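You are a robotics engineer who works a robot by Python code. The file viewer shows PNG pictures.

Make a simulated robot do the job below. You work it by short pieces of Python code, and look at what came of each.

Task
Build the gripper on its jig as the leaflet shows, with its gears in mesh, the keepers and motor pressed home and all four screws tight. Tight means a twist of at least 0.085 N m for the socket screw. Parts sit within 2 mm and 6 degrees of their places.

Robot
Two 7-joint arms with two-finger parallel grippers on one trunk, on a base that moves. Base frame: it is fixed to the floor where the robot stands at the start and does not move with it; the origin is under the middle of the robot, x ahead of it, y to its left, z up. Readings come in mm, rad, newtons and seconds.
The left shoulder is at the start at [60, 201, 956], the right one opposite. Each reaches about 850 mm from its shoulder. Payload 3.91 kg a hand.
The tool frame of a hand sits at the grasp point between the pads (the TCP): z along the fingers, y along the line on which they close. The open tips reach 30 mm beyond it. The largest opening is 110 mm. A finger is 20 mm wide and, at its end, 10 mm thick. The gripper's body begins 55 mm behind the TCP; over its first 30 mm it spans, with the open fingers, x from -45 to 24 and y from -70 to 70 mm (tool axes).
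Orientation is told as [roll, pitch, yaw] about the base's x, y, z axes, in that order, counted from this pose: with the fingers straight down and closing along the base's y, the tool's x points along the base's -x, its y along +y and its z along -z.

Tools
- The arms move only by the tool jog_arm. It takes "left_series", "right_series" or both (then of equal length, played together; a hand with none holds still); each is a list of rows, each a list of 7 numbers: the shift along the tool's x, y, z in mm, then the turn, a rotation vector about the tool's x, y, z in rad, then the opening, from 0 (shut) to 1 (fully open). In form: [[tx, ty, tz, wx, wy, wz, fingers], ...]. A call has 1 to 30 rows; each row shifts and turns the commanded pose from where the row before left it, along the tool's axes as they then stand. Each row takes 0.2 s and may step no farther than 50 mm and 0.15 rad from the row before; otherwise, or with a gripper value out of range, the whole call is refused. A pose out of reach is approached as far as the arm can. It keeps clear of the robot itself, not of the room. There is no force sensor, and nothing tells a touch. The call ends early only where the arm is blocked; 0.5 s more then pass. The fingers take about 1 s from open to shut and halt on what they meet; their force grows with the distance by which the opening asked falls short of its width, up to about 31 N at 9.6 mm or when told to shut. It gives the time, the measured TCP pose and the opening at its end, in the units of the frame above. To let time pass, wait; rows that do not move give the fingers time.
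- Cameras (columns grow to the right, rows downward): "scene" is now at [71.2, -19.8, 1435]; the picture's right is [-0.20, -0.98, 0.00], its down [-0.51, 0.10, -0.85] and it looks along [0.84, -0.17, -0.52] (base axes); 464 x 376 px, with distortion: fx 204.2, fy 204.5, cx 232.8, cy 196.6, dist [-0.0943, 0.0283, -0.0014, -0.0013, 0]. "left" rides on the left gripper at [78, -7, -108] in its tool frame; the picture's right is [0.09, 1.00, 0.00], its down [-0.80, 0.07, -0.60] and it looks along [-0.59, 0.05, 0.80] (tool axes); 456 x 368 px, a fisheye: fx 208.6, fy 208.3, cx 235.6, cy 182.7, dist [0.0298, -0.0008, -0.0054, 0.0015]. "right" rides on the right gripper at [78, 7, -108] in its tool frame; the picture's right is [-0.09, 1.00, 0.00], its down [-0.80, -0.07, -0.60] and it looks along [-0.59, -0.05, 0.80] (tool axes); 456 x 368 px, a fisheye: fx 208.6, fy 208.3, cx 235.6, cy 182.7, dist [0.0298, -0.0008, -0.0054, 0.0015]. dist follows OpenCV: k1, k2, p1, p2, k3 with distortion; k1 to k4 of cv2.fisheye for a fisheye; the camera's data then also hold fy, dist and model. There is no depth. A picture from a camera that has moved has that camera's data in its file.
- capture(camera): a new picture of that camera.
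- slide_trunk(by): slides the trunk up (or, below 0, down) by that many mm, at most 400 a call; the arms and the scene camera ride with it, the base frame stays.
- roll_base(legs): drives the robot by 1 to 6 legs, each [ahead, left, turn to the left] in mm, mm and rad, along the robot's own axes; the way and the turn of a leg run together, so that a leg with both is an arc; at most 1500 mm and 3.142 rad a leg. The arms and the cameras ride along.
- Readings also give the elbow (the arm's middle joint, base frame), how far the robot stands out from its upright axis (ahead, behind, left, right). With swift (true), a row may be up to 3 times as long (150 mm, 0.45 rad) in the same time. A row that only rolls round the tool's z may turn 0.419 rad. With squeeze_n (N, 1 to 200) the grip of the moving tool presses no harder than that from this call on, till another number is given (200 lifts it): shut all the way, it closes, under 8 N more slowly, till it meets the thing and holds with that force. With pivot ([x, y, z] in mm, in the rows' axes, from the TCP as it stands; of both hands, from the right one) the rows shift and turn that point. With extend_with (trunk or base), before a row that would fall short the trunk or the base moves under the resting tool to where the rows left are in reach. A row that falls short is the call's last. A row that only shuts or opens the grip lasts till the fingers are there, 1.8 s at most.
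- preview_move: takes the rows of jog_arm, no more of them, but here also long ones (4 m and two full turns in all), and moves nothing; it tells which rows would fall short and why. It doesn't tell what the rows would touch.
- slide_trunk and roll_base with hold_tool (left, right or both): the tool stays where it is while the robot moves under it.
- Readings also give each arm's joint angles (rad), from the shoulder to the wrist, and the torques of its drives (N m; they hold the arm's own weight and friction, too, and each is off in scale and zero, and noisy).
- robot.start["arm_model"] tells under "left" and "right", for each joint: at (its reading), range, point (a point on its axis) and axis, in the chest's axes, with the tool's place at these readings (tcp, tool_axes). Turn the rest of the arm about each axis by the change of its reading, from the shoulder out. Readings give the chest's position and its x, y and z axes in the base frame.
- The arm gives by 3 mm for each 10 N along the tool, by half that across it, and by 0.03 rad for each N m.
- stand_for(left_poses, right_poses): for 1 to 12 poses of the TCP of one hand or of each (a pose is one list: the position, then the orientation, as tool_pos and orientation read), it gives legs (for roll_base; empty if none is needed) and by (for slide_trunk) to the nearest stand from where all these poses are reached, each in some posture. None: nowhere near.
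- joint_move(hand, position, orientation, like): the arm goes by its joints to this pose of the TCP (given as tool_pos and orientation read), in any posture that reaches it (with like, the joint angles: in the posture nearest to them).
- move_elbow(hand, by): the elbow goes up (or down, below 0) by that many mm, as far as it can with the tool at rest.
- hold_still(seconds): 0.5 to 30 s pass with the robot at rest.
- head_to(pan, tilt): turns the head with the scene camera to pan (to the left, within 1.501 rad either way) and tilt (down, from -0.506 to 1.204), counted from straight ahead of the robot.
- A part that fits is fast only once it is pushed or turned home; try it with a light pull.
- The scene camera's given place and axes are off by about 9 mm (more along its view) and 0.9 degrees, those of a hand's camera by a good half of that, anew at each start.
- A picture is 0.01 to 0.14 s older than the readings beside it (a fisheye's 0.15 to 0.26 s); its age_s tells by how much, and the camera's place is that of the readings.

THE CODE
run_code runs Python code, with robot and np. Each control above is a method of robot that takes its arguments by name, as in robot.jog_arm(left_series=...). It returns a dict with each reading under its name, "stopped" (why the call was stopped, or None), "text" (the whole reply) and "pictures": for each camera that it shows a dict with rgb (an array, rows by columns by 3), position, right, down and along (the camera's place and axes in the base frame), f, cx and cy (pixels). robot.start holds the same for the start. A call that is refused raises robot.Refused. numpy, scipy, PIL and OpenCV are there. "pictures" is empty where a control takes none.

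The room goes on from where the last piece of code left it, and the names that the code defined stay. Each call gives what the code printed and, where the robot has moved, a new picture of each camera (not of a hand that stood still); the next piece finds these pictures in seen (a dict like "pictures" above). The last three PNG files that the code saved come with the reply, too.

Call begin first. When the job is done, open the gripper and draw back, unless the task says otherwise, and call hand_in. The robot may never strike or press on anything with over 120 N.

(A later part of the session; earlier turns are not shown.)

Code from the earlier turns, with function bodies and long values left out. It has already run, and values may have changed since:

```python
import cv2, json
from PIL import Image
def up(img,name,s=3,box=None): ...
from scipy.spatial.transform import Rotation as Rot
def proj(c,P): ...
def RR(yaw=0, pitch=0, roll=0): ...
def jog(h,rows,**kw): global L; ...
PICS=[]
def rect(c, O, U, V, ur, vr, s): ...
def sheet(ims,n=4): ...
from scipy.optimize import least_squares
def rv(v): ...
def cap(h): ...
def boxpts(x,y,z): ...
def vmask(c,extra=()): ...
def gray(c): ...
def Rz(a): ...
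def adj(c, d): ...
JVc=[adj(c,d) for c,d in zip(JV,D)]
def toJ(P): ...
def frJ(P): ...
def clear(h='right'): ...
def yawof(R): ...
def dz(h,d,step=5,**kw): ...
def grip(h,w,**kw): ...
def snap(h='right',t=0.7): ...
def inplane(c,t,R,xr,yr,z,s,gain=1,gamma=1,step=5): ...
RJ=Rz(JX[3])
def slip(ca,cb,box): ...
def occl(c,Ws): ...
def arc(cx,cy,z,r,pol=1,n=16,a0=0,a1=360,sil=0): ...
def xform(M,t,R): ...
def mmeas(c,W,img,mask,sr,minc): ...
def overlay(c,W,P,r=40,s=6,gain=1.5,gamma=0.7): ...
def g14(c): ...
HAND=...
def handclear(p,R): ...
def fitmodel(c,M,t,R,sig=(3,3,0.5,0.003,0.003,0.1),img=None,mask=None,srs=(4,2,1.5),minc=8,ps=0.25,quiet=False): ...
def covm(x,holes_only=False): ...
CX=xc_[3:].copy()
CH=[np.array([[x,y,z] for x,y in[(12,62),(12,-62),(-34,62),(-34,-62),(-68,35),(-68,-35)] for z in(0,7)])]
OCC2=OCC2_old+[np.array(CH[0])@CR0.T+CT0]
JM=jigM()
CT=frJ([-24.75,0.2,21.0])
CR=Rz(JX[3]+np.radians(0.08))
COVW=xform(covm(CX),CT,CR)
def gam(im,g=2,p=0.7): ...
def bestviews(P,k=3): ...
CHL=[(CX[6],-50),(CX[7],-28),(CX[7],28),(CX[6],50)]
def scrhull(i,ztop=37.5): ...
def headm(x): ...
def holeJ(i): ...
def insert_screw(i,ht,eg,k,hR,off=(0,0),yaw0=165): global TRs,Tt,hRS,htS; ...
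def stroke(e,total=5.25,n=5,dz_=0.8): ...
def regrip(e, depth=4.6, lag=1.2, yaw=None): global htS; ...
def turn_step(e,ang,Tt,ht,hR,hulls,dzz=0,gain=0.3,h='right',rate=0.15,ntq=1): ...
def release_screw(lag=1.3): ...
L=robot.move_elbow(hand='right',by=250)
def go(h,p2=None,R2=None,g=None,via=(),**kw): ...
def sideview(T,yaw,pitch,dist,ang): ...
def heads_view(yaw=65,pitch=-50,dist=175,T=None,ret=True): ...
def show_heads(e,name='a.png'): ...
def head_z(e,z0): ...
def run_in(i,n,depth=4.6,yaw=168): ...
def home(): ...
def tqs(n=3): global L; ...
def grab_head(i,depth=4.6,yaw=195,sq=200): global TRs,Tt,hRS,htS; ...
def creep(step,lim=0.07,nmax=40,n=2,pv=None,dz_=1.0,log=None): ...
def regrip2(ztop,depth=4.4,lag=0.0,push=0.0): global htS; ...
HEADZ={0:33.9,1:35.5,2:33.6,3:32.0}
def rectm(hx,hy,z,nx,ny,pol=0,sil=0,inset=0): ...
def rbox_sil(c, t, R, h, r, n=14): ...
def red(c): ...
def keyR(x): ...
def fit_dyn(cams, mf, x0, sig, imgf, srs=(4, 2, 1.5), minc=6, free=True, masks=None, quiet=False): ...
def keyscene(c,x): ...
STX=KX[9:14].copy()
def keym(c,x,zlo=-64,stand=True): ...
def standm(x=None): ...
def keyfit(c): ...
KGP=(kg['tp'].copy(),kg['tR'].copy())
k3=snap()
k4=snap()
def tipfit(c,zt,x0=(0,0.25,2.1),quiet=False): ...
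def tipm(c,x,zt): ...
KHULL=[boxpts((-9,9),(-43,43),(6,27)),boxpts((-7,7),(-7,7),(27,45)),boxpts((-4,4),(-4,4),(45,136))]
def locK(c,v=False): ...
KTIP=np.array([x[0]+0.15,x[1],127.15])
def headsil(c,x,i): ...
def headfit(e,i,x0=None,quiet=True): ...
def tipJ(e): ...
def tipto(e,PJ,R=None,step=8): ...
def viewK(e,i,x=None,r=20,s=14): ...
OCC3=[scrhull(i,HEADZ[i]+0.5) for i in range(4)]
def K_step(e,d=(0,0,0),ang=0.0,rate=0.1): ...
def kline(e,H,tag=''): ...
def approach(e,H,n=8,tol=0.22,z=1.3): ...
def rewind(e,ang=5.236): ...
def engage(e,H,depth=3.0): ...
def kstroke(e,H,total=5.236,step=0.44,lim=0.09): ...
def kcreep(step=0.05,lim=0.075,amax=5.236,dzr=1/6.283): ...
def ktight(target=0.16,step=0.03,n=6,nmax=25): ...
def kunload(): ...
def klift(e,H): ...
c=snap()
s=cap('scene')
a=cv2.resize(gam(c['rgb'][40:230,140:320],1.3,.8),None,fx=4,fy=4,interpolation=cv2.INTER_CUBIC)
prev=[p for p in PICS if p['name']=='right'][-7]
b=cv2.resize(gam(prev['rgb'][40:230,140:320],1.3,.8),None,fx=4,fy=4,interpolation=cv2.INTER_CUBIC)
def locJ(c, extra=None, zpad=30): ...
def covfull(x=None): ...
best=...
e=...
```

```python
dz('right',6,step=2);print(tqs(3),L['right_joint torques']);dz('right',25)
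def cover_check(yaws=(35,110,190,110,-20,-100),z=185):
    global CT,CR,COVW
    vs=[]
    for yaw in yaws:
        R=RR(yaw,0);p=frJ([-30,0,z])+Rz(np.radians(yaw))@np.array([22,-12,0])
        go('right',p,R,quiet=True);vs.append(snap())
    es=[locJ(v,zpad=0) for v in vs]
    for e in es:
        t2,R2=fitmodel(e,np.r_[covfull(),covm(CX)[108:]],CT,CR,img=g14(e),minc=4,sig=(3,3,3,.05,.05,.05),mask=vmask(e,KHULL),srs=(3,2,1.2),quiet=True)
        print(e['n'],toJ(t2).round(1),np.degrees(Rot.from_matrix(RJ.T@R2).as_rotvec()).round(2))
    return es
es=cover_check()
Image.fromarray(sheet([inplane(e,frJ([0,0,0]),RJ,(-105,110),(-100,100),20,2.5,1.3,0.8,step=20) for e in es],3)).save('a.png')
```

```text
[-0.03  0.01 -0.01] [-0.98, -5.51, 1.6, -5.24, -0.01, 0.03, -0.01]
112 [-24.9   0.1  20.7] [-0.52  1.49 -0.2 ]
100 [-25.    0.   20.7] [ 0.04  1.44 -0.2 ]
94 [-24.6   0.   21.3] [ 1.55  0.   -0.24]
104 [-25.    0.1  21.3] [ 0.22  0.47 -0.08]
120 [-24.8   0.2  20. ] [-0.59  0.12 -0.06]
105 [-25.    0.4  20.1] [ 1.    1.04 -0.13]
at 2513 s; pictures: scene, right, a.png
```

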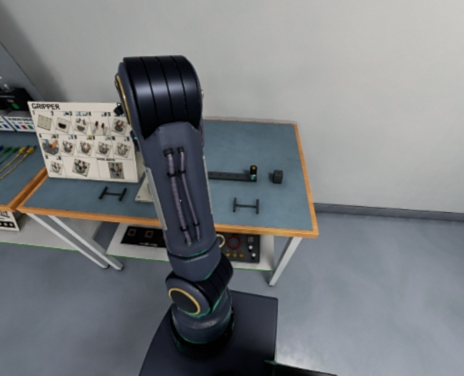

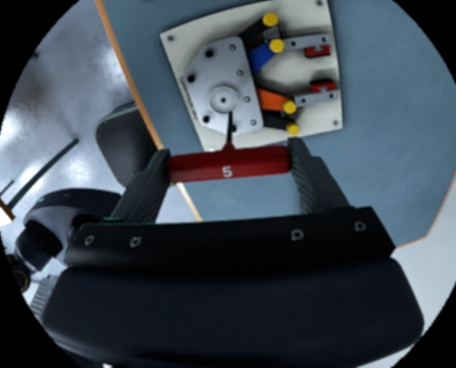

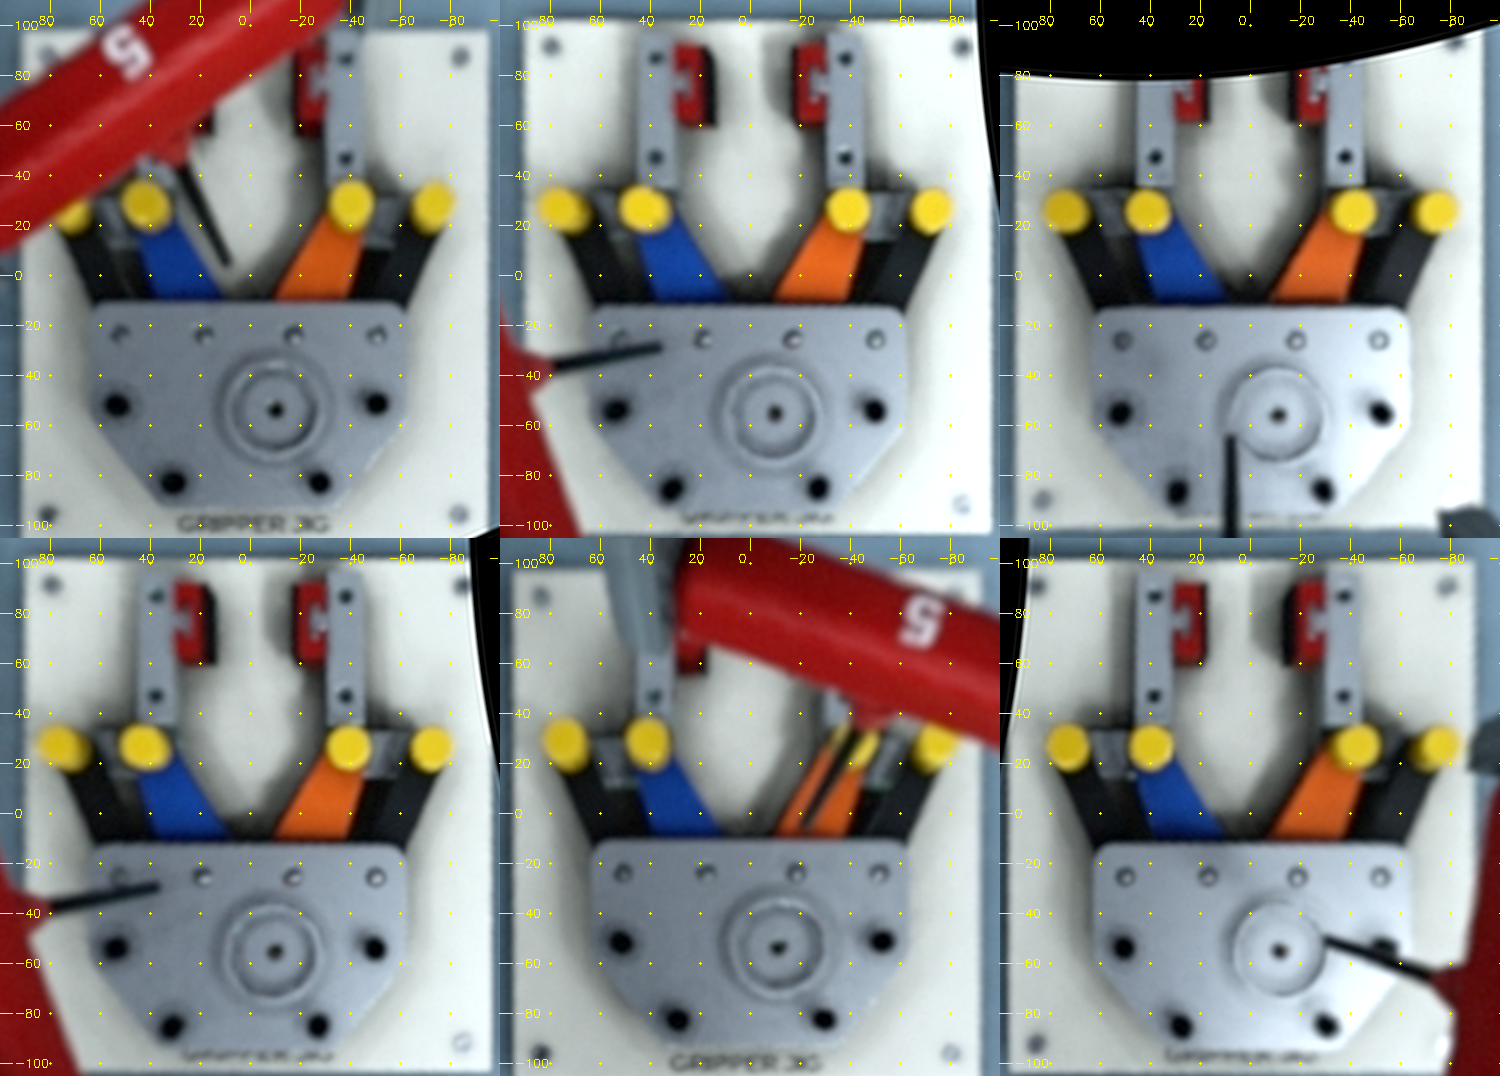

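```python
vs=[]
def refit_from(es):
    global CT,CR,COVW
    o=[]
    for e in es:
        t2,R2=fitmodel(e,covm(CX),CT,CR,img=g14(e),minc=4,sig=(2,2,.05,.001,.001,.03),mask=vmask(e,KHULL+occl(e,OCC3)),srs=(2.5,1.5,1.2),quiet=True);o.append([*t2[:2],yawof(R2)])
    o=np.array(o);m=np.median(o,0);CT=np.array([m[0],m[1],CT[2]]);CR=Rz(np.radians(m[2]));COVW=xform(covm(CX),CT,CR);print('cover',toJ(CT).round(2),round(m[2],2),o.std(0).round(2))
refit_from(es)
def cover_lift(ref,e,i):
    # height gained by the cover near screw i between two located pictures
    out=[]
    for P in [frJ([*holeJ(j),30]) for j in range(4) if j!=i]+[CT+CR@np.array([-29.2,-10.9,6])]:
        ua=proj(ref,P)[0];ub=proj(e,P)[0];x0,y0=np.round(ua).astype(int)
        if not vmask(ref,KHULL)[y0-5:y0+6,x0-5:x0+6].all(): continue
        s=slip(ref,e,(x0-6,y0-6,x0+7,y0+7))
        if s is None or s[2]<0.85: continue
        g=proj(e,P+[0,0,1.])[0]-ub;out.append((round(float((ua+s[:2]-ub)@g/(g@g)),1),round(float(np.linalg.norm(g)),2)))
    return out
def klift(i,H,back=0.06):
    pv=[float(v) for v in KTIP]
    for k in range(4):
        jog('right',[[0,0,0,0,0,-0.03,0.]],pivot=pv);v=tqs(4);print('  back',L['right_joint angles'][6],v.mean().round(3))
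        if (k+1)*0.03>=back and v.mean()<0.03 or v.mean()<-0.03: break
    ref=locJ(snap(),zpad=0);kline(ref,H,'ref')
    for k in range(3):
        jog('right',[[0,0,-0.5,0,0,-0.012,0.],[0,0,-0.5,0,0,0.024,0.],[0,0,-0.5,0,0,-0.024,0.],[0,0,-0.5,0,0,0.012,0.]],pivot=pv)
        e=locJ(snap(),zpad=0);kline(e,H,'lift');cl=cover_lift(ref,e,i);print('   cover rise',cl)
    return ref,e
def goto_screw(i,yaw=190):
    R=RR(yaw,0);p=frJ([*holeJ(i),HEADZ[i]+26])-R@KTIP
    print('leaflet',min(handclear(p-[0,0,31],RR(y,0)) for y in range(-180,180,15)))
    go('right',p+[0,0,10],RR(60,0),quiet=True);go('right',p,R,quiet=True);clear();xs=[]
    for k in range(2):
        e=locK(snap());xs.append(headfit(e,i))
    x=np.mean(xs,0);print('head',x.round(2),holeJ(i).round(2),e['n'])
    H=np.array([x[0],x[1],HEADZ[i]]);e=tipto(e,H+[0,0,5]);return e,H
print(tipfit(es[4],127.15).round(2),tipfit(es[5],127.15).round(2))
e,H=goto_screw(3,yaw=195)
e=engage(e,H,3.0)
```

```text
cover [-24.96   0.01  21.  ] -0.12 [0.09 0.17 0.13]
dyn n [33] res 0.1
dyn n [33] res 0.11
[5.1  1.17 1.74] [-0.11 -0.06  2.01]
leaflet 70.7
sh [-238. -265. 1001.] el [ -72. -216. 1291.] wr [ 128.   14. 1223.] leaflet dist upper/fore/hand [533, 241, 147] q [0.689, 0.243, 0.03, 1.337, -0.279, 1.344, -2.548] chest z 1000.5
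head [-52.81  50.3    4.06] [-52.8   50.08] (92, 69)
 appr yaw -165.2 tip [0.05 0.11 5.07] tilt [0.19 0.52] j7 -2.54 tq -8.92 -5.37 -0.01 0.01 0.0
 appr yaw -165.2 tip [0.3  0.18 1.09] tilt [0.18 0.5 ] j7 -2.54 tq -9.21 -5.41 -0.01 0.0 0.01
 appr yaw -165.2 tip [0.29 0.18 1.06] tilt [0.18 0.5 ] j7 -2.54 tq -9.19 -5.25 -0.01 -0.04 0.01
 appr yaw -165.2 tip [0.32 0.18 1.07] tilt [0.18 0.5 ] j7 -2.54 tq -9.16 -5.27 0.0 0.02 0.02
 appr yaw -165.2 tip [-0.48  0.03  1.29] tilt [0.19 0.54] j7 -2.53 tq -9.09 -5.31 -0.01 -0.01 0.02
 appr yaw -165.2 tip [-0.49  0.03  1.29] tilt [0.2  0.53] j7 -2.53 tq -9.25 -5.17 -0.06 0.07 -0.01
 appr yaw -165.2 tip [ 0.76 -0.36  1.59] tilt [0.15 0.52] j7 -2.54 tq -9.15 -5.34 -0.05 0.01 -0.01
 appr yaw -165.2 tip [-0.48 -0.49  1.44] tilt [0.15 0.53] j7 -2.54 tq -8.92 -5.16 0.0 0.01 0.02
press yaw -165.2 tip [-0.02  0.46 -0.86] tilt [0.14 0.47] j7 -2.53 tq -9.05 -5.25 -0.02 -0.02 0.03
press yaw -165.2 tip [ 0.01  0.27 -1.03] tilt [0.2  0.53] j7 -2.53 tq -7.76 -4.43 0.05 -0.05 0.0
at 2538 s; pictures: scene, right
```

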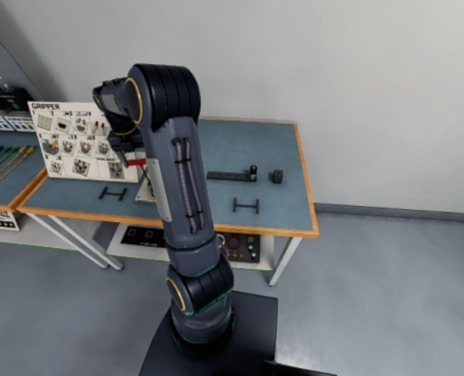

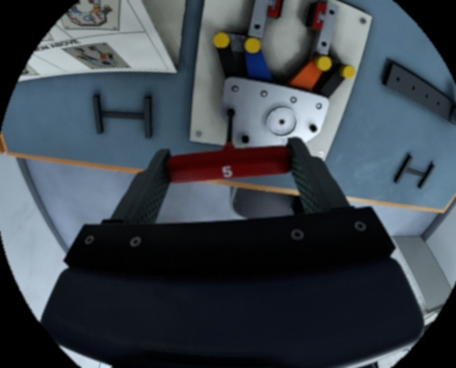

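```python
def kdrive(e,H,target=0.145,step=0.1,amax=5.4):
    pv=[float(v) for v in KTIP];a=0;log=[];k=0
    while a<amax and L['right_joint angles'][6]+step<2.93:
        jog('right',[[0,0,0,0,0,step,0.]],pivot=pv);a+=step;k+=1
        v=tqs(2)
        if v.mean()>0.1: v=np.r_[v,tqs(5)]
        log.append(round(float(v.mean()),2))
        if k%5==0: e=locK(snap());kline(e,H,'%.1f'%a)
        if v.mean()>target: print(log,'reached',v.mean().round(3));e=locK(snap());kline(e,H,'%.1f'%a);return e,True
        if v.mean()>0.11: step=0.06
    print(log);return locK(snap()),False
e,ok=kdrive(e,H,0.15)
```

```text
0.5 yaw 166.3 tip [ 0.11  0.32 -1.27] tilt [0.04 0.39] j7 -2.05 tq -7.73 -4.47 -0.06 -0.15 -0.01
1.0 yaw 137.7 tip [ 0.82  0.27 -3.6 ] tilt [-0.05  0.29] j7 -1.57 tq -8.8 -5.53 -0.27 -0.1 0.05
1.5 yaw 111.1 tip [ 1.02  0.14 -3.46] tilt [0.12 0.5 ] j7 -1.12 tq -9.21 -5.83 0.23 0.01 0.1
[0.04, 0.01, 0.01, 0.04, -0.01, 0.0, -0.03, 0.01, 0.03, 0.06, 0.07, 0.09, 0.07, 0.12, 0.13, 0.13, 0.15, 0.14, 0.16] reached 0.163
1.7 yaw 97.6 tip [ 1.1   0.35 -3.37] tilt [-0.29  0.33] j7 -0.89 tq -8.57 -5.1 0.35 0.01 0.17
at 2589 s; pictures: scene, right
```

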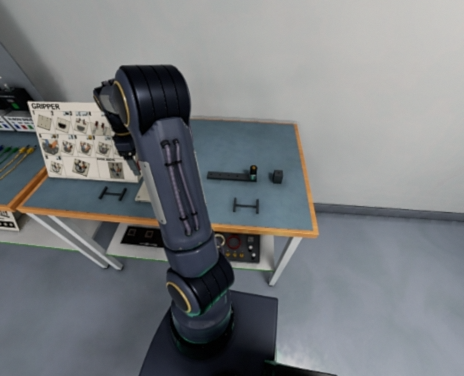

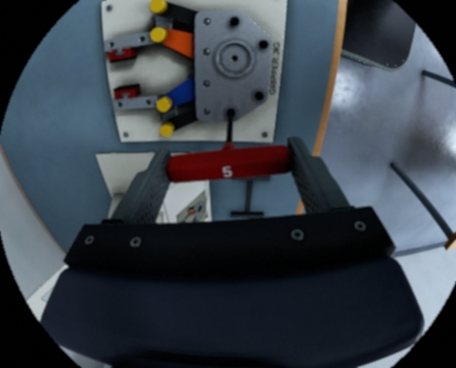

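```python
ref,e=klift(3,H)
```

```text
back -0.92 0.025
  back -0.941 0.035
  back -0.969 0.018
ref yaw 102.4 tip [ 0.71  0.43 -3.19] tilt [0.1  0.24] j7 -0.97 tq -8.42 -5.06 0.32 -0.07 0.02
lift yaw 102.3 tip [ 0.7   0.47 -1.99] tilt [0.26 0.46] j7 -0.97 tq -8.49 -5.26 0.33 -0.03 -0.02
   cover rise [(0.6, 0.11), (0.3, 0.14), (-0.0, 0.23), (-2.9, 0.05)]
lift yaw 102.9 tip [0.94 1.12 0.02] tilt [0.2  0.64] j7 -0.98 tq -8.49 -5.08 -0.02 0.05 0.01
   cover rise [(0.3, 0.11), (-0.7, 0.14), (0.2, 0.23), (0.9, 0.06)]
lift yaw 102.8 tip [ 0.49 -0.2   2.1 ] tilt [0.14 0.53] j7 -0.98 tq -8.52 -5.32 -0.03 0.05 0.0
   cover rise [(-0.9, 0.1), (-0.8, 0.14), (-0.1, 0.23), (-1.6, 0.06)]
at 2602 s; pictures: scene, right
```

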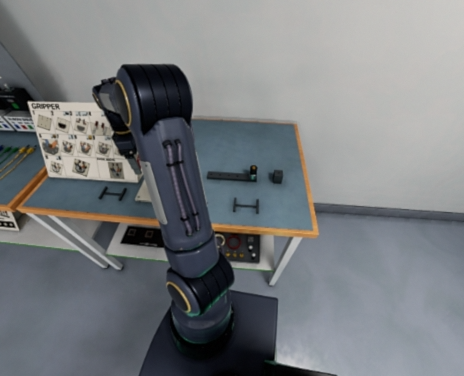

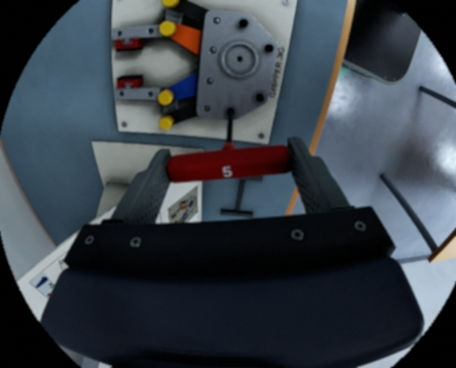

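```python
e=K_step(e,[0,0,4]);print(cover_lift(ref,locJ(snap(),zpad=0),3),L['right_joint torques']);dz('right',20)
def approach(e,H,n=4,tol=0.35,z=1.3):
    for k in range(n):
        t=tipJ(e)-H
        if np.hypot(*t[:2])<tol and abs(t[2]-z)<0.9: break
        e=K_step(e,[-t[0]*.85,-t[1]*.85,z-t[2]])
    kline(e,H,' appr');return e
def safe_rewind(i,H):
    ref,e=klift(i,H,back=0.03)
    tq=L['right_joint torques'];cl=cover_lift(ref,e,i)
    assert abs(tq[4])<0.12 and abs(tq[5])<0.15 and abs(tq[6])<0.08,'key may be stuck'
    e=K_step(e,[0,0,2]);a=L['right_joint angles'][6]+2.6;n=int(np.ceil(a/0.3))
    jog('right',[[0,0,0,0,0,-a/n,0.]]*n);return locK(snap())
e,H=goto_screw(0,yaw=188)
e=engage(e,H,3.0)
e=kstroke(e,H)
```

```text
[(-1.8, 0.1), (-0.3, 0.14), (0.4, 0.22), (0.8, 0.05)] [-1.73, -8.61, 1.48, -5.42, -0.03, 0.04, 0.05]
leaflet 128.6
sh [-238. -265. 1001.] el [-113. -264. 1315.] wr [ 127.  -86. 1224.] leaflet dist upper/fore/hand [563, 292, 218] q [0.611, 0.045, -0.272, 1.555, -0.209, 1.272, -2.648] chest z 1000.5
head [-53.07 -49.65   4.01] [-53.06 -49.92] (93, 58)
 appr yaw -172.0 tip [ 0.13 -0.11  0.57] tilt [-0.21  0.37] j7 -2.65 tq -6.77 -5.24 -0.02 0.04 0.03
press yaw -172.0 tip [-0.15 -0.32 -0.28] tilt [-0.22  0.33] j7 -2.65 tq -6.69 -5.34 0.0 0.01 0.01
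press yaw -172.1 tip [-0.38  0.14 -1.69] tilt [-0.12  0.57] j7 -2.65 tq -6.62 -4.5 -0.16 0.15 -0.01
 yaw 113.1 tip [-0.    0.42 -3.01] tilt [-0.3   0.26] j7 -1.35 tq -6.83 -5.6 -0.26 -0.06 -0.05
 yaw 38.1 tip [ 0.54 -0.23 -3.21] tilt [-0.32  0.33] j7 -0.05 tq -6.32 -5.47 0.24 0.0 0.03
 yaw -37.0 tip [ 0.02 -0.6  -3.12] tilt [-0.19 -0.03] j7 1.26 tq -6.32 -5.04 0.31 -0.06 -0.03
 yaw -112.0 tip [-0.5  -0.36 -3.1 ] tilt [-0.27  0.39] j7 2.55 tq -6.07 -5.71 -0.19 -0.12 -0.03
at 2641 s; pictures: scene, right
```

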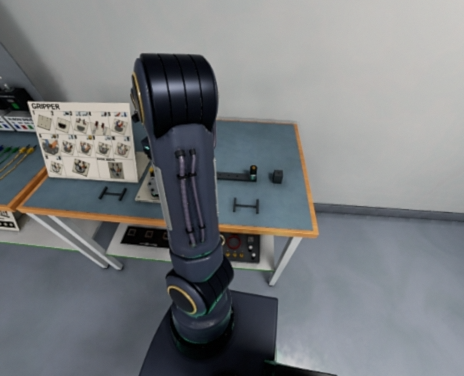

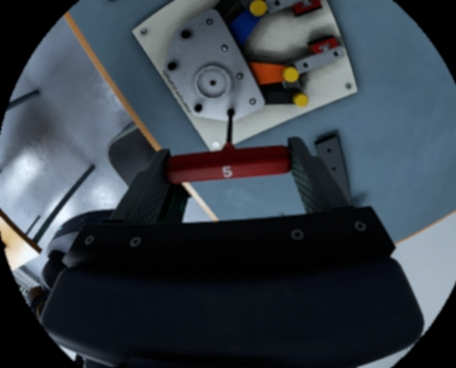

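```python
def run_tight(i,e,H,nmax=3):
    for s in range(nmax):
        HEADZ[i]=max(32.0,HEADZ[i]-0.82);H[2]=HEADZ[i]
        e=safe_rewind(i,H);e=engage(e,H,3.2)
        # coarse part
        while L['right_joint angles'][6]<2.65:
            e=K_step(e,[0,0,-0.04],ang=0.25,rate=0.125);v=np.r_[L['right_joint torques'][6],tqs(2)]
            if v.mean()>0.055: kline(e,H,'rising');break
        else:
            kline(e,H,'end of stroke');continue
        e,ok=kdrive(e,H,0.15)
        if ok: HEADZ[i]=32.0;return e,True
    return e,False
e,ok=run_tight(0,e,H);print(ok,HEADZ)
```

```text
back 2.527 0.012
ref yaw -110.3 tip [-0.02 -0.62 -1.57] tilt [-0.29  0.2 ] j7 2.53 tq -5.7 -5.13 0.04 -0.02 0.04
lift yaw -110.0 tip [-0.27 -0.71  0.14] tilt [-0.35 -0.  ] j7 2.52 tq -5.75 -5.15 0.02 -0.01 0.04
   cover rise [(0.3, 0.28), (0.1, 0.27), (0.7, 0.21), (-0.1, 0.17)]
lift yaw -110.1 tip [-0.09 -0.94  1.96] tilt [-0.33  0.35] j7 2.52 tq -5.76 -5.29 -0.02 -0.02 0.02
   cover rise [(0.1, 0.28), (0.3, 0.26), (0.7, 0.22), (0.2, 0.17)]
lift yaw -110.4 tip [-0.62 -0.16  3.71] tilt [-0.16  0.2 ] j7 2.54 tq -5.74 -5.52 0.02 0.01 0.0
   cover rise [(-0.1, 0.27), (-0.1, 0.26), (0.6, 0.21), (-0.4, 0.16)]
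 appr yaw -176.0 tip [0.27 0.19 1.79] tilt [-0.36  0.36] j7 -2.59 tq -6.64 -5.11 0.03 0.01 0.0
press yaw -176.0 tip [ 0.16 -0.13 -1.24] tilt [-0.26  0.34] j7 -2.59 tq -6.78 -5.27 -0.04 0.04 0.02
press yaw -176.0 tip [ 0.16 -0.05 -1.5 ] tilt [-0.33  0.36] j7 -2.60 tq -5.5 -4.17 -0.15 -0.06 0.01
end of stroke yaw -131.0 tip [ 0.   -0.3  -3.45] tilt [-0.09  0.18] j7 2.88 tq -5.54 -5.44 0.13 -0.2 0.01
  back 2.847 0.015
ref yaw -129.1 tip [ 0.11 -0.14 -2.6 ] tilt [-0.05  0.17] j7 2.85 tq -5.52 -5.47 0.22 -0.34 0.05
lift yaw -129.0 tip [ 0.47  0.7  -1.05] tilt [0.04 0.44] j7 2.85 tq -5.32 -5.37 0.13 -0.01 0.01
   cover rise [(-0.4, 0.31), (0.1, 0.33), (0.6, 0.3), (-0.4, 0.21)]
lift yaw -128.9 tip [0.35 0.65 1.36] tilt [-0.    0.42] j7 2.85 tq -5.33 -5.24 0.02 0.02 0.0
   cover rise [(-0.1, 0.3), (0.5, 0.32), (0.4, 0.29), (-0.4, 0.21)]
lift yaw -129.0 tip [0.89 0.82 3.16] tilt [-0.14  0.28] j7 2.85 tq -5.33 -5.58 -0.01 0.03 0.02
   cover rise [(-0.3, 0.3), (0.4, 0.32), (0.2, 0.29), (-0.6, 0.21)]
 appr yaw -177.2 tip [-0.08  0.33  1.12] tilt [-0.06  0.18] j7 -2.56 tq -6.64 -5.41 -0.01 0.03 0.05
press yaw -177.2 tip [ 0.77  0.12 -0.84] tilt [-0.07  0.21] j7 -2.57 tq -6.66 -5.24 -0.03 0.04 0.03
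press yaw -177.2 tip [ 0.45  0.18 -2.47] tilt [0.07 0.32] j7 -2.56 tq -5.94 -4.72 -0.06 0.21 -0.02
rising yaw 125.7 tip [ 0.11  0.42 -3.06] tilt [-0.3  0.2] j7 -1.58 tq -6.44 -5.0 -0.03 0.18 0.01
0.5 yaw 99.2 tip [ 0.08  0.23 -3.18] tilt [-0.11  0.13] j7 -1.11 tq -6.3 -4.92 -0.07 0.22 0.11
[0.05, 0.09, 0.08, 0.12, 0.12, 0.13, 0.15, 0.15] reached 0.153
0.6 yaw 89.2 tip [ 0.13  0.06 -3.35] tilt [-0.01  0.29] j7 -0.94 tq -6.3 -4.89 -0.03 0.22 0.13
True {0: 32.0, 1: 32.0, 2: 33.6, 3: 32.0}
at 2776 s; pictures: scene, right
```

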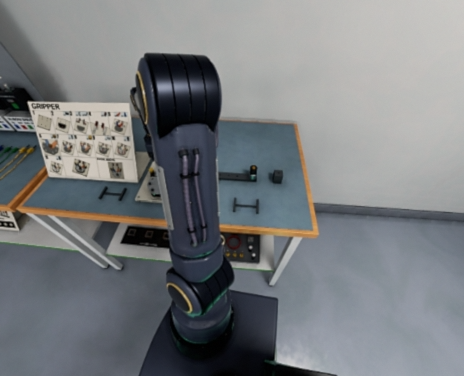

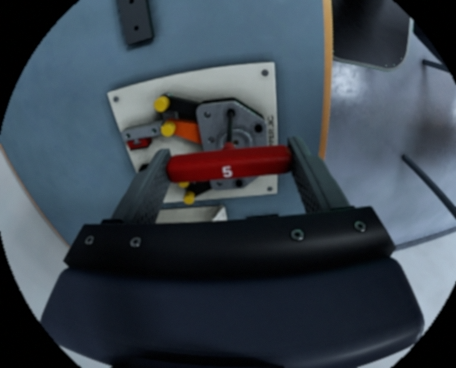

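```python
ktight(0.15,step=0.05,nmax=2)
ref,e=klift(0,H)
```

```text
j7 -0.892 0.18 mean 0.153 sd 0.030 w 83.1
  back -0.915 0.045
  back -0.955 0.012
ref yaw 89.5 tip [ 0.05  0.01 -3.36] tilt [-0.48  0.39] j7 -0.95 tq -6.28 -5.1 -0.06 0.12 0.01
lift yaw 89.8 tip [ 0.06  0.26 -1.41] tilt [-0.36  0.05] j7 -0.95 tq -6.47 -5.14 0.0 0.06 0.0
   cover rise [(0.1, 0.32)]
lift yaw 89.7 tip [0.25 0.28 0.36] tilt [-0.05  0.29] j7 -0.95 tq -6.27 -5.21 -0.03 0.02 0.01
   cover rise [(0.2, 0.32)]
lift yaw 89.5 tip [ 0.23 -0.19  1.9 ] tilt [-0.2   0.13] j7 -0.94 tq -6.49 -5.2 -0.03 0.05 0.0
   cover rise [(0.3, 0.32)]
at 2791 s; pictures: scene, right
```

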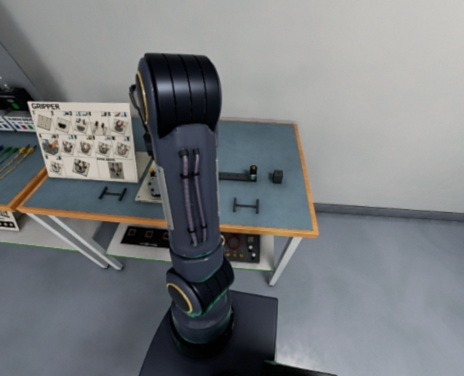

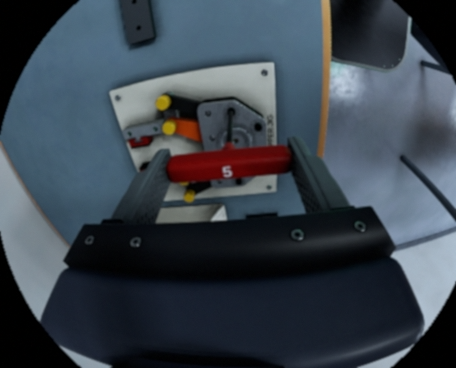

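```python
e=K_step(e,[0,0,4]);print(cover_lift(ref,locJ(snap(),zpad=0),0),L['right_joint torques']);dz('right',20)
e,H=goto_screw(2,yaw=195)
e=engage(e,H,3.0)
e=kstroke(e,H)
e,ok=run_tight(2,e,H);print(ok,HEADZ)
```

```text
[(0.2, 0.31)] [-0.75, -6.27, 1.19, -5.53, 0.0, 0.03, 0.01]
leaflet 104.5
sh [-237. -266. 1000.] el [ -98. -236. 1307.] wr [  97.   -8. 1225.] leaflet dist upper/fore/hand [562, 273, 182] q [0.487, 0.141, -0.18, 1.487, -0.26, 1.304, -2.532] chest z 1000.0
head [-82.3   28.62   4.06] [-82.8   28.16] (99, 82)
 appr yaw -165.5 tip [-0.08  0.01  1.74] tilt [ 0.05 -0.11] j7 -2.53 tq -7.74 -5.17 -0.05 0.03 0.03
press yaw -165.5 tip [-0.07  0.24 -1.19] tilt [ 0.11 -0.01] j7 -2.53 tq -7.25 -4.53 -0.02 0.1 0.01
press yaw -165.6 tip [-0.07  0.22 -1.17] tilt [0.14 0.04] j7 -2.53 tq -6.06 -4.1 0.06 0.1 0.03
 yaw 119.4 tip [ 0.35  0.01 -1.39] tilt [0.22 0.02] j7 -1.24 tq -5.76 -4.11 0.07 0.13 -0.02
 yaw 44.8 tip [ 0.87 -0.33 -2.87] tilt [ 0.05 -0.13] j7 0.05 tq -6.58 -5.0 0.08 0.15 0.0
 yaw -30.3 tip [ 0.53 -0.33 -3.94] tilt [ 0.24 -0.26] j7 1.32 tq -6.14 -5.41 -0.19 -0.08 -0.01
 yaw -105.2 tip [-0.29 -0.05 -3.54] tilt [0.36 0.03] j7 2.60 tq -5.96 -6.28 -0.2 -0.02 0.0
  back 2.574 0.028
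ref yaw -103.8 tip [-0.4  -0.01 -2.93] tilt [ 0.19 -0.06] j7 2.57 tq -5.59 -5.43 -0.19 -0.11 0.03
lift yaw -103.8 tip [-0.04 -0.26 -0.6 ] tilt [ 0.13 -0.22] j7 2.57 tq -5.49 -5.16 0.01 0.04 -0.01
   cover rise [(0.7, 0.18)]
lift yaw -103.8 tip [-0.53 -0.37  1.18] tilt [-0.   -0.02] j7 2.57 tq -5.64 -5.3 0.04 0.01 -0.01
   cover rise [(0.5, 0.17)]
lift yaw -103.8 tip [-0.26 -0.65  2.64] tilt [ 0.31 -0.14] j7 2.58 tq -5.48 -5.43 -0.02 0.06 0.01
   cover rise [(0.1, 0.17)]
 appr yaw -166.9 tip [-0.1   0.27  0.86] tilt [ 0.17 -0.06] j7 -2.50 tq -7.73 -5.44 -0.05 -0.02 -0.03
press yaw -166.9 tip [-0.06  0.19 -1.16] tilt [ 0.21 -0.11] j7 -2.50 tq -7.45 -5.05 0.03 0.05 0.0
press yaw -166.9 tip [-0.06  0.22 -1.25] tilt [ 0.36 -0.08] j7 -2.50 tq -6.36 -4.03 0.16 0.06 0.02
end of stroke yaw -121.7 tip [-0.37  0.05 -3.14] tilt [ 0.09 -0.08] j7 2.87 tq -5.15 -5.06 0.06 0.14 0.03
  back 2.847 0.03
  back 2.817 0.01
ref yaw -118.7 tip [-0.44  0.04 -2.8 ] tilt [ 0.15 -0.2 ] j7 2.82 tq -5.55 -5.56 -0.14 -0.07 0.02
lift yaw -118.3 tip [-0.58  0.64 -0.8 ] tilt [0.37 0.05] j7 2.81 tq -4.97 -5.32 0.01 -0.01 0.03
   cover rise [(1.0, 0.15), (-0.1, 0.32)]
lift yaw -118.3 tip [-0.43  0.24  1.68] tilt [ 0.18 -0.13] j7 2.81 tq -5.46 -5.45 -0.01 -0.03 0.01
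   cover rise [(0.2, 0.15), (0.3, 0.32)]
lift yaw -118.1 tip [-0.38  0.16  3.6 ] tilt [ 0.18 -0.23] j7 2.81 tq -5.1 -5.47 -0.01 0.0 0.0
   cover rise [(-0.1, 0.15), (-0.0, 0.32)]
 appr yaw -168.0 tip [ 0.32 -0.42  0.63] tilt [ 0.23 -0.12] j7 -2.48 tq -7.47 -5.3 -0.01 0.02 0.01
press yaw -168.0 tip [-0.39  0.36 -0.95] tilt [ 0.33 -0.17] j7 -2.48 tq -7.62 -5.25 0.04 0.05 0.01
press yaw -168.0 tip [-0.16  0.13 -2.91] tilt [ 0.31 -0.11] j7 -2.48 tq -7.51 -5.17 0.06 0.08 0.02
rising yaw 120.6 tip [ 0.29 -0.06 -2.95] tilt [ 0.39 -0.26] j7 -1.25 tq -7.13 -5.05 -0.02 0.05 0.08
0.4 yaw 98.8 tip [ 0.22 -0.31 -2.98] tilt [ 0.31 -0.25] j7 -0.87 tq -7.04 -5.11 0.15 0.18 0.12
[0.07, 0.12, 0.1, 0.12, 0.14, 0.14, 0.17] reached 0.169
0.5 yaw 91.9 tip [ 0.18 -0.31 -3.19] tilt [ 0.21 -0.28] j7 -0.76 tq -6.91 -5.24 0.43 -0.05 0.16
True {0: 32.0, 1: 32.0, 2: 32.0, 3: 32.0}
at 2967 s; pictures: scene, right
```

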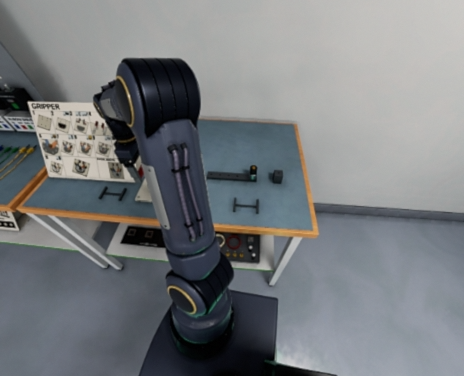

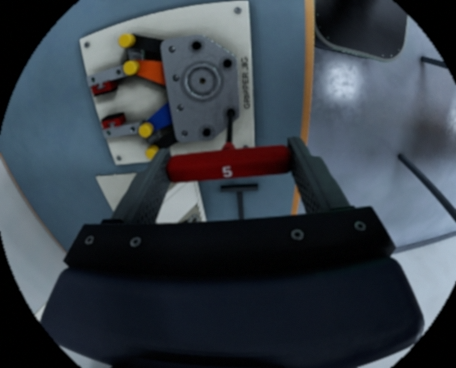

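```python
ref,e=klift(2,H)
tq=L['right_joint torques'];assert abs(tq[4])<0.12 and abs(tq[5])<0.15 and abs(tq[6])<0.08,'key may be stuck'
e=K_step(e,[0,0,4]);print(cover_lift(ref,locJ(snap(),zpad=0),2),L['right_joint torques']);dz('right',20)
e,H=goto_screw(1,yaw=190)
e=engage(e,H,3.0)
e,ok=kdrive(e,H,0.135,step=0.03,amax=1.6)
```

```text
back -0.787 0.028
  back -0.833 0.017
ref yaw 95.4 tip [ 0.13 -0.32 -3.49] tilt [-0.16  0.05] j7 -0.83 tq -6.72 -4.97 -0.01 0.11 0.0
lift yaw 95.4 tip [-0.38 -0.52 -1.12] tilt [ 0.08 -0.07] j7 -0.82 tq -6.91 -5.31 -0.03 0.07 0.01
   cover rise [(-0.5, 0.15), (0.6, 0.07), (-0.0, 0.34), (-0.1, 0.19)]
lift yaw 95.6 tip [-0.38 -0.36  0.63] tilt [0.2  0.24] j7 -0.83 tq -6.82 -5.17 -0.02 0.04 0.02
   cover rise [(-0.8, 0.15), (0.0, 0.07), (-0.1, 0.34), (-0.3, 0.19)]
lift yaw 95.4 tip [ 0.14 -0.6   2.15] tilt [0.15 0.06] j7 -0.83 tq -6.84 -5.17 -0.03 0.03 0.0
   cover rise [(-0.5, 0.15), (-0.9, 0.07), (-0.4, 0.33), (-0.7, 0.18)]
[(-1.3, 0.14), (-1.7, 0.07), (-0.6, 0.32), (-1.5, 0.18)] [-1.32, -6.85, 1.37, -5.17, 0.0, 0.01, 0.03]
leaflet 132.4
sh [-237. -265.  999.] el [-117. -265. 1314.] wr [  98.  -59. 1222.] leaflet dist upper/fore/hand [562, 294, 214] q [0.408, 0.033, -0.36, 1.604, -0.25, 1.272, -2.552] chest z 998.5
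head [-83.   -27.56   4.06] [-82.95 -27.84] (102, 78)
 appr yaw -170.2 tip [ 0.1  -0.19  0.97] tilt [-0.29 -0.23] j7 -2.56 tq -6.11 -5.34 -0.01 0.04 0.01
press yaw -170.2 tip [-0.28 -0.37  0.08] tilt [-0.3  -0.25] j7 -2.56 tq -5.87 -5.31 -0.04 0.04 0.01
press yaw -170.1 tip [-0.12  0.14 -1.02] tilt [-0.17 -0.05] j7 -2.56 tq -5.64 -4.25 -0.1 0.19 0.02
0.1 yaw -178.6 tip [-0.24  0.19 -1.18] tilt [-0.15  0.24] j7 -2.42 tq -5.26 -4.54 0.0 0.19 0.03
0.3 yaw 172.9 tip [-0.18  0.13 -1.35] tilt [ 0.16 -0.17] j7 -2.25 tq -5.15 -4.32 0.08 0.19 0.02
0.5 yaw 164.3 tip [-0.42  0.3  -2.42] tilt [ 0.01 -0.  ] j7 -2.12 tq -5.69 -4.81 0.0 0.16 0.01
0.6 yaw 155.8 tip [-0.23  0.28 -2.39] tilt [-0.1   0.22] j7 -1.97 tq -5.81 -4.81 0.01 0.17 -0.01
[0.04, 0.01, 0.0, 0.01, 0.0, 0.03, 0.01, -0.02, 0.01, 0.01, -0.01, 0.01, -0.02, 0.01, -0.01, -0.02, -0.01, -0.01, -0.01, -0.01, 0.03, 0.18] reached 0.179
0.7 yaw 152.4 tip [-0.19  0.5  -2.11] tilt [ 0.02 -0.18] j7 -1.91 tq -5.84 -4.89 0.04 0.17 0.17
at 3035 s; pictures: scene, right
```

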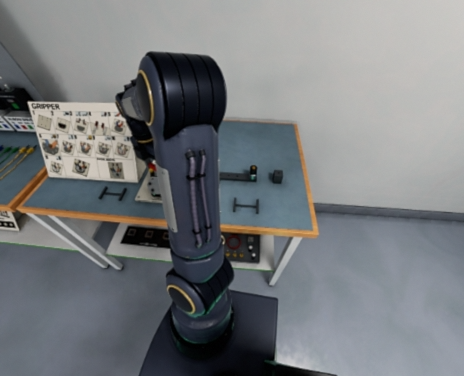

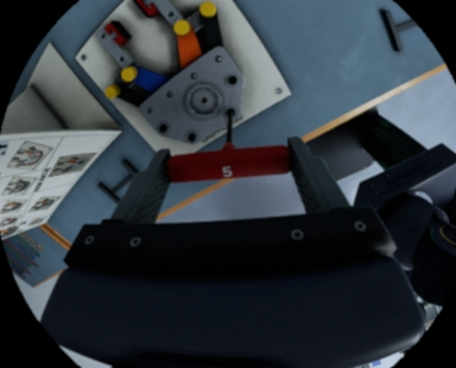

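```python
ref,e=klift(1,H,back=0.09)
tq=L['right_joint torques'];assert abs(tq[4])<0.12 and abs(tq[5])<0.15 and abs(tq[6])<0.08,'key may be stuck'
e=K_step(e,[0,0,4]);print(cover_lift(ref,locJ(snap(),zpad=0),1),L['right_joint torques']);dz('right',25)
go('right',frJ([-60,-50,215]),RR(30,0),quiet=True)
go('right',frJ([66,-68,200]),RR(0,0),quiet=True);cw3=snap();print(tipfit(cw3,127.15).round(2))
go('right',[226,-380,1055],RR(-90.5,0),quiet=True);clear()
go('right',[226,-469.7,1025],RR(-90.5,0),quiet=True);k5=snap()
def standfit(c,x0=None):
    m=vmask(c,[boxpts((-9,9),(-43,43),(6,27)),boxpts((-2.5,2.5),(-2.7,2.7),(27,128))])
    mf=lambda c,x:np.r_[xform(rectm(x[2],x[2],0,8,8,0,0,2),np.array([x[0],x[1],STX[2]]),Rz(x[3])),xform(arc(0,0,0,x[4],-1,24),np.array([x[0],x[1],STX[2]]),np.eye(3))]
    x,_=fit_dyn([c],mf,[STX[0],STX[1],16.9,0,2.8] if x0 is None else x0,[3,3,.4,.03,.5],gray,srs=(3,2,1.2),minc=6,free=False,masks=[m]);return x,mf(c,x)
for v in(k3,k4,k5):
    x,W=standfit(v);print(x.round(2),(v['tp']+v['tR']@KTIP).round(2))
Image.fromarray(overlay(k5,W,np.array([226,-469.7,870]),r=35,s=10,gain=1.5)).save('a.png')
```

```text
back -1.929 0.025
  back -1.962 0.008
  back -1.995 0.012
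ref yaw 157.4 tip [-0.36  0.29 -2.29] tilt [0.04 0.13] j7 -2.00 tq -5.64 -4.91 -0.02 0.17 0.03
lift yaw 157.5 tip [-0.01 -0.42 -0.68] tilt [0.02 0.13] j7 -2.00 tq -5.64 -5.08 -0.04 0.01 0.0
   cover rise [(-0.4, 0.14), (0.2, 0.37), (0.0, 0.39), (0.0, 0.24)]
lift yaw 157.5 tip [-0.92  0.54  2.01] tilt [-0.02  0.02] j7 -1.99 tq -5.67 -5.19 -0.03 0.02 -0.01
   cover rise [(-0.1, 0.13), (0.7, 0.36), (0.3, 0.38), (-0.2, 0.23)]
lift yaw 157.2 tip [-0.42  0.64  3.33] tilt [-0.16 -0.2 ] j7 -1.99 tq -6.07 -5.25 -0.03 0.04 0.04
   cover rise [(-0.3, 0.13), (0.8, 0.35), (0.2, 0.38), (-0.2, 0.23)]
[(-0.8, 0.13), (0.5, 0.35), (0.4, 0.37), (-0.1, 0.22)] [-0.96, -5.74, 1.69, -5.35, -0.01, 0.04, -0.01]
dyn n [35] res 0.05
[-0.29 -0.08  2.09]
sh [-237. -266. 1000.] el [ -51. -242. 1281.] wr [ 227. -382. 1262.] leaflet dist upper/fore/hand [530, 498, 480] q [1.089, 0.257, -0.949, 1.145, 0.347, 1.517, 1.108] chest z 999.6
dyn n [45] res 0.12
[ 226.4  -469.85   16.93    0.      2.58] [ 226.25 -469.45  901.04]
dyn n [52] res 0.09
[ 225.61 -468.9    16.91    0.01    2.62] [ 225.4  -468.99  915.74]
dyn n [45] res 0.11
[ 226.29 -470.17   17.02    0.01    2.51] [ 225.73 -470.05  898.93]
at 3065 s; pictures: scene, right, a.png
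```

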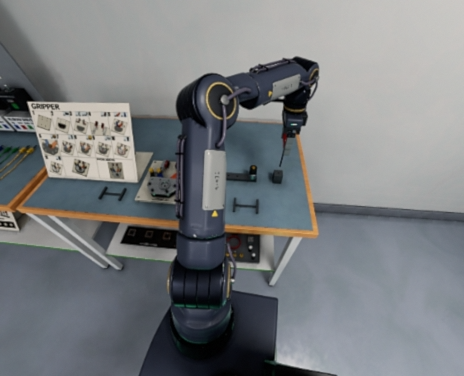

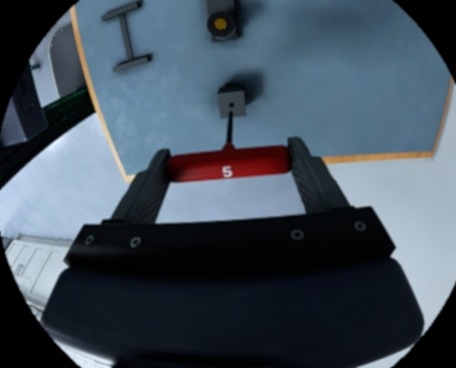

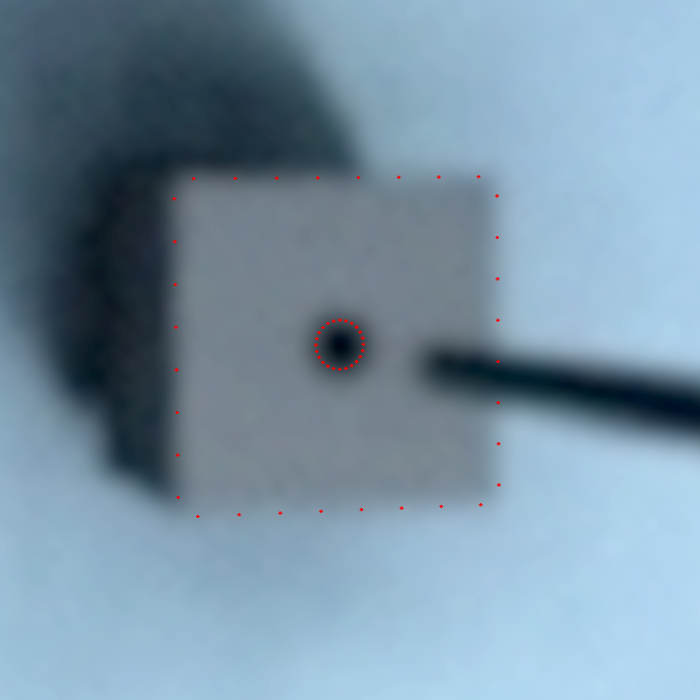

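```python
def srel(c):
    m=vmask(c,[boxpts((-9,9),(-43,43),(6,27)),boxpts((-3,3),(-3,3),(27,129))])
    mf=lambda c,x:xform(rectm(16.95,16.95,0,10,10,0,0,2),np.array([x[0],x[1],STX[2]]),Rz(x[2]))
    x,_=fit_dyn([c],mf,[226.2,-469.8,0],[3,3,.03],gray,srs=(3,2,1.2),minc=6,free=False,masks=[m],quiet=True)
    return c['tp']+c['tR']@KTIP-np.array([x[0],x[1],STX[2]])
def sstep(c,d):
    n=max(1,int(np.ceil(np.linalg.norm(d)/3)));jog('right',[[*(c['tR'].T@np.array(d,float)/n).tolist(),0,0,0,0.]]*n);c=snap();t=srel(c)
    print(t.round(2),np.degrees(c['tR'][:2,2]).round(2),L['right_joint torques']);return c,t
c=k5;t=srel(c);print(t)
c,t=sstep(c,[-t[0],-t[1],7-t[2]])
for k in range(6):
    c,t=sstep(c,[-t[0]*.85,-t[1]*.85,2.5-t[2]])
    if np.hypot(*t[:2])<0.3: break
zc=t[2]
for k in range(5):
    c,t=sstep(c,[-t[0]*.3,-t[1]*.3,-1.6]);zc-=1.6
    if t[2]-zc>2.2: print('lag');break
```

```text
[-0.704  0.055 34.778]
[ 1.13 -1.66  5.22] [-0.23  0.03] [1.16, -10.75, -4.13, -4.71, 0.01, 0.03, 0.02]
[0.58 0.23 3.84] [-0.28 -0.02] [1.13, -10.91, -4.23, -4.99, -0.06, 0.06, 0.0]
[-0.13  0.44  1.53] [-0.28 -0.01] [1.02, -10.62, -4.36, -4.83, -0.02, 0.07, 0.02]
[-0.17  0.57  2.5 ] [-0.25  0.04] [1.13, -10.65, -4.43, -4.91, 0.01, 0.04, 0.0]
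[-0.09 -0.31  2.27] [-0.31  0.04] [0.83, -10.62, -4.32, -4.68, 0.0, 0.07, 0.01]
[-0.1  -0.3   2.27] [-0.31  0.04] [0.81, -10.83, -4.09, -4.85, -0.01, 0.06, 0.01]
[-0.07 -0.38  2.27] [-0.31  0.04] [1.16, -10.68, -4.32, -4.8, -0.01, -0.01, 0.03]
[-0.13  1.07  2.13] [-0.31  0.03] [1.01, -10.4, -4.29, -4.9, -0.02, 0.06, 0.0]
[-0.22 -0.05 -0.87] [-0.24  0.02] [1.22, -10.75, -4.46, -4.9, -0.03, 0.04, 0.03]
[ 0.29  0.3  -1.22] [0.13 0.06] [1.0, -10.02, -4.27, -5.08, 0.01, 0.08, -0.01]
[-0.07  0.08 -3.4 ] [ 0.15 -0.09] [0.89, -10.81, -4.09, -5.08, 0.13, 0.09, 0.03]
[-0.1   0.11 -5.01] [ 0.13 -0.  ] [0.8, -10.46, -4.05, -5.05, 0.14, 0.1, 0.0]
at 3082 s; pictures: scene, right
```

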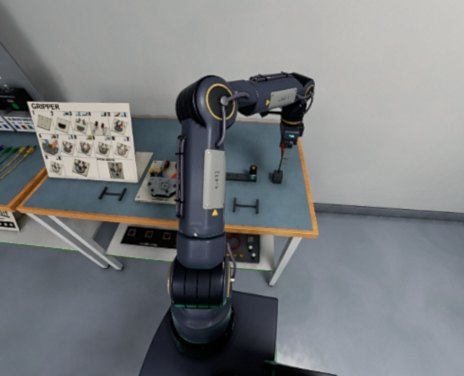

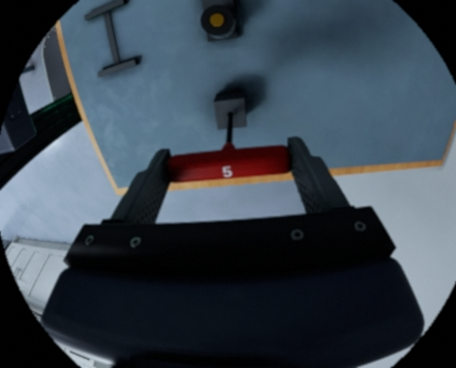

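```python
zc=t[2]
while zc>-41.9:
    d=max(-5,-42-zc);c,t=sstep(c,[0,0,d]);zc+=d
    if t[2]-zc>2.5: print('lag');break
print(c['tp'].round(1),KGP[0].round(1))
if t[2]<-39:
    grip('right',102);dz('right',35,step=6);c=snap();x1=keyfit(c);print(x1.round(3));dz('right',40,step=15)
```

```text
[-0.39  0.29 -9.99] [ 0.11 -0.02] [1.12, -10.72, -4.31, -5.0, 0.13, 0.08, 0.02]
[ -0.38   0.22 -14.92] [0.15 0.06] [0.95, -10.66, -4.22, -4.86, 0.05, 0.06, 0.01]
[  0.07  -0.02 -20.23] [-0.05 -0.05] [0.9, -10.75, -3.81, -4.74, 0.24, 0.05, 0.0]
[ -0.08   0.44 -23.89] [0.06 0.01] [0.76, -10.37, -4.22, -5.05, 0.11, 0.08, 0.05]
[ -0.07   0.02 -30.73] [ 0.06 -0.03] [0.77, -10.55, -4.07, -4.97, 0.1, 0.06, 0.02]
[ -0.14   0.44 -34.45] [ 0.05 -0.01] [1.0, -11.05, -4.41, -4.64, 0.08, 0.06, 0.01]
[ -0.29   0.53 -39.5 ] [ 0.08 -0.02] [1.0, -10.84, -4.33, -4.7, 0.06, 0.1, 0.03]
[ -0.01   0.13 -42.28] [-0.04 -0.05] [0.5, -10.95, -3.97, -5.03, 0.3, 0.02, 0.03]
[ 225.9 -469.7  949. ] [ 226.9 -470.2  948.9]
width 101.9
dyn n [54] res 0.14
[ 226.633 -469.257  932.058    0.008    0.006   -0.009]
at 3098 s; pictures: scene, right
```

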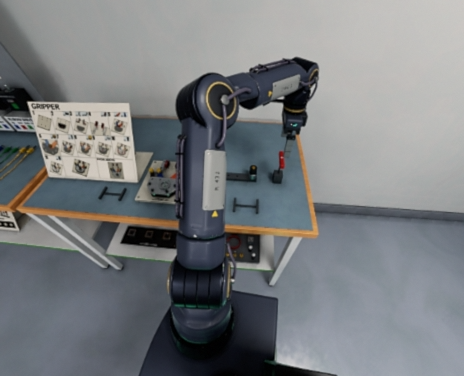

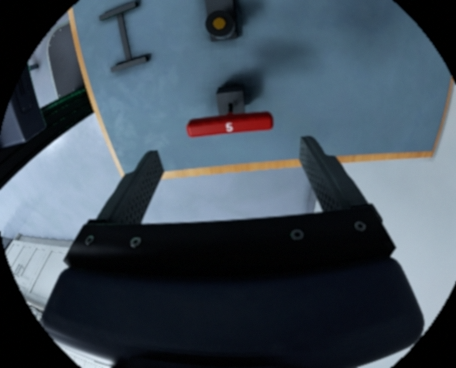

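```python
MT=np.array([225.5,-369.8,870.])
mvs=[]
for yaw,pitch,dist,ang in [(-90,-20,215,16),(-40,-25,200,16),(10,-25,200,16)]:
    p,R=sideview(MT,yaw,pitch,dist,ang)
    P=np.r_[HAND,boxpts((-10,10),(-70,70),(30,-55))]@R.T+p
    kd=np.linalg.norm(P-np.clip(P,[184,-478,820],[268,-461,943]),axis=1).min();print(' key dist',kd.round(0))
for yaw,pitch,dist,ang in [(-90,-50,175,20),(-60,-50,175,20)]:
    p,R=sideview(MT-[0,0,10],yaw,pitch,dist,ang)
    P=np.r_[HAND,boxpts((-10,10),(-70,70),(30,-55))]@R.T+p
    kd=np.linalg.norm(P-np.clip(P,[184,-478,820],[268,-461,943]),axis=1).min();print(' key dist',kd.round(0))
```

```text
p [ 213. -346.  973.] tip [ 213. -356.  944.] hand min z 1016.0 leaflet 296.8
 key dist 97.0
p [ 200. -365.  959.] tip [ 209. -373.  932.] hand min z 998.0 leaflet 358.2
 key dist 31.0
p [ 205. -386.  959.] tip [ 217. -384.  932.] hand min z 998.0 leaflet 411.2
 key dist 6.0
p [ 213. -330.  909.] tip [ 213. -353.  890.] hand min z 888.0 leaflet 208.6
 key dist 103.0
p [ 194. -341.  909.] tip [ 206. -361.  890.] hand min z 888.0 leaflet 272.0
 key dist 69.0
at 3098 s; pictures: none, as the robot has not moved
```

```python
go('right',[215,-330,1030],RR(-90,0),quiet=True,g=1.0)
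def keydist(p,R):
    P=np.r_[HAND,boxpts((-10,10),(-70,70),(30,-55))]@R.T+p
    return np.linalg.norm(P-np.clip(P,[184,-478,820],[268,-461,943]),axis=1).min().round(0)
for yaw,pitch,dist,ang,dzz in [(-120,-25,200,16,0),(-55,-28,200,16,0),(-75,-50,180,20,-10),(-90,0,200,10,0)]:
    p,R=sideview(MT+[0,0,dzz],yaw,pitch,dist,ang);assert keydist(p,R)>40
    go('right',p,R,quiet=True);mvs.append(snap());clear()
    if pitch<-40: dz('right',50,step=25)
ims=[]
for v in mvs[:3]:
    P=MT.copy();d=P-v['position'];d[2]=0;d/=np.linalg.norm(d);U=np.cross(d,[0,0,1.])
    im=gam(rect(v,P,U,np.array([0,0,1.]),(-30,30),(-55,35),8),1.6,0.7).copy()
    for z in range(820,905,5):
        yy=int((35-(z-870))*8);cv2.line(im,(0,yy),(20,yy),(255,0,0),1);cv2.putText(im,str(z),(22,yy+4),0,0.45,(255,0,0))
    for uu in range(-25,26,5): cv2.line(im,((uu+30)*8,0),((uu+30)*8,15),(255,0,0),1)
    ims.append(im)
Image.fromarray(np.hstack(ims)).save('a.png')
```

```text
p [ 226. -343.  959.] tip [ 220. -354.  932.] hand min z 998.0 leaflet 294.9
sh [-237. -266.  999.] el [ -13. -170. 1233.] wr [ 268. -271. 1144.] leaflet dist upper/fore/hand [441, 367, 373] q [0.81, 0.518, -1.093, 1.258, 0.105, 1.375, 1.855] chest z 998.5
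p [ 199. -354.  957.] tip [ 207. -366.  931.] hand min z 989.0 leaflet 319.3
sh [-237. -266.  999.] el [-113. -260. 1313.] wr [ 145. -280. 1139.] leaflet dist upper/fore/hand [563, 411, 411] q [0.44, 0.056, -1.11, 1.787, -0.513, 0.745, 1.255] chest z 998.5
p [ 202. -330.  911.] tip [ 208. -352.  892.] hand min z 890.0 leaflet 229.2
sh [-237. -266.  999.] el [ -65. -116. 1248.] wr [ 160. -180. 1042.] leaflet dist upper/fore/hand [456, 295, 295] q [0.368, 0.548, -1.196, 1.782, -0.627, 0.763, 1.951] chest z 998.5
p [ 213. -407.  965.] tip [ 213. -407.  935.] hand min z 1020.0 leaflet 398.3
sh [-237. -266.  999.] el [ -30. -244. 1265.] wr [ 215. -410. 1168.] leaflet dist upper/fore/hand [512, 492, 505] q [1.185, 0.325, -0.892, 1.37, 0.417, 1.257, 0.976] chest z 998.5
at 3111 s; pictures: scene, right, a.png
```

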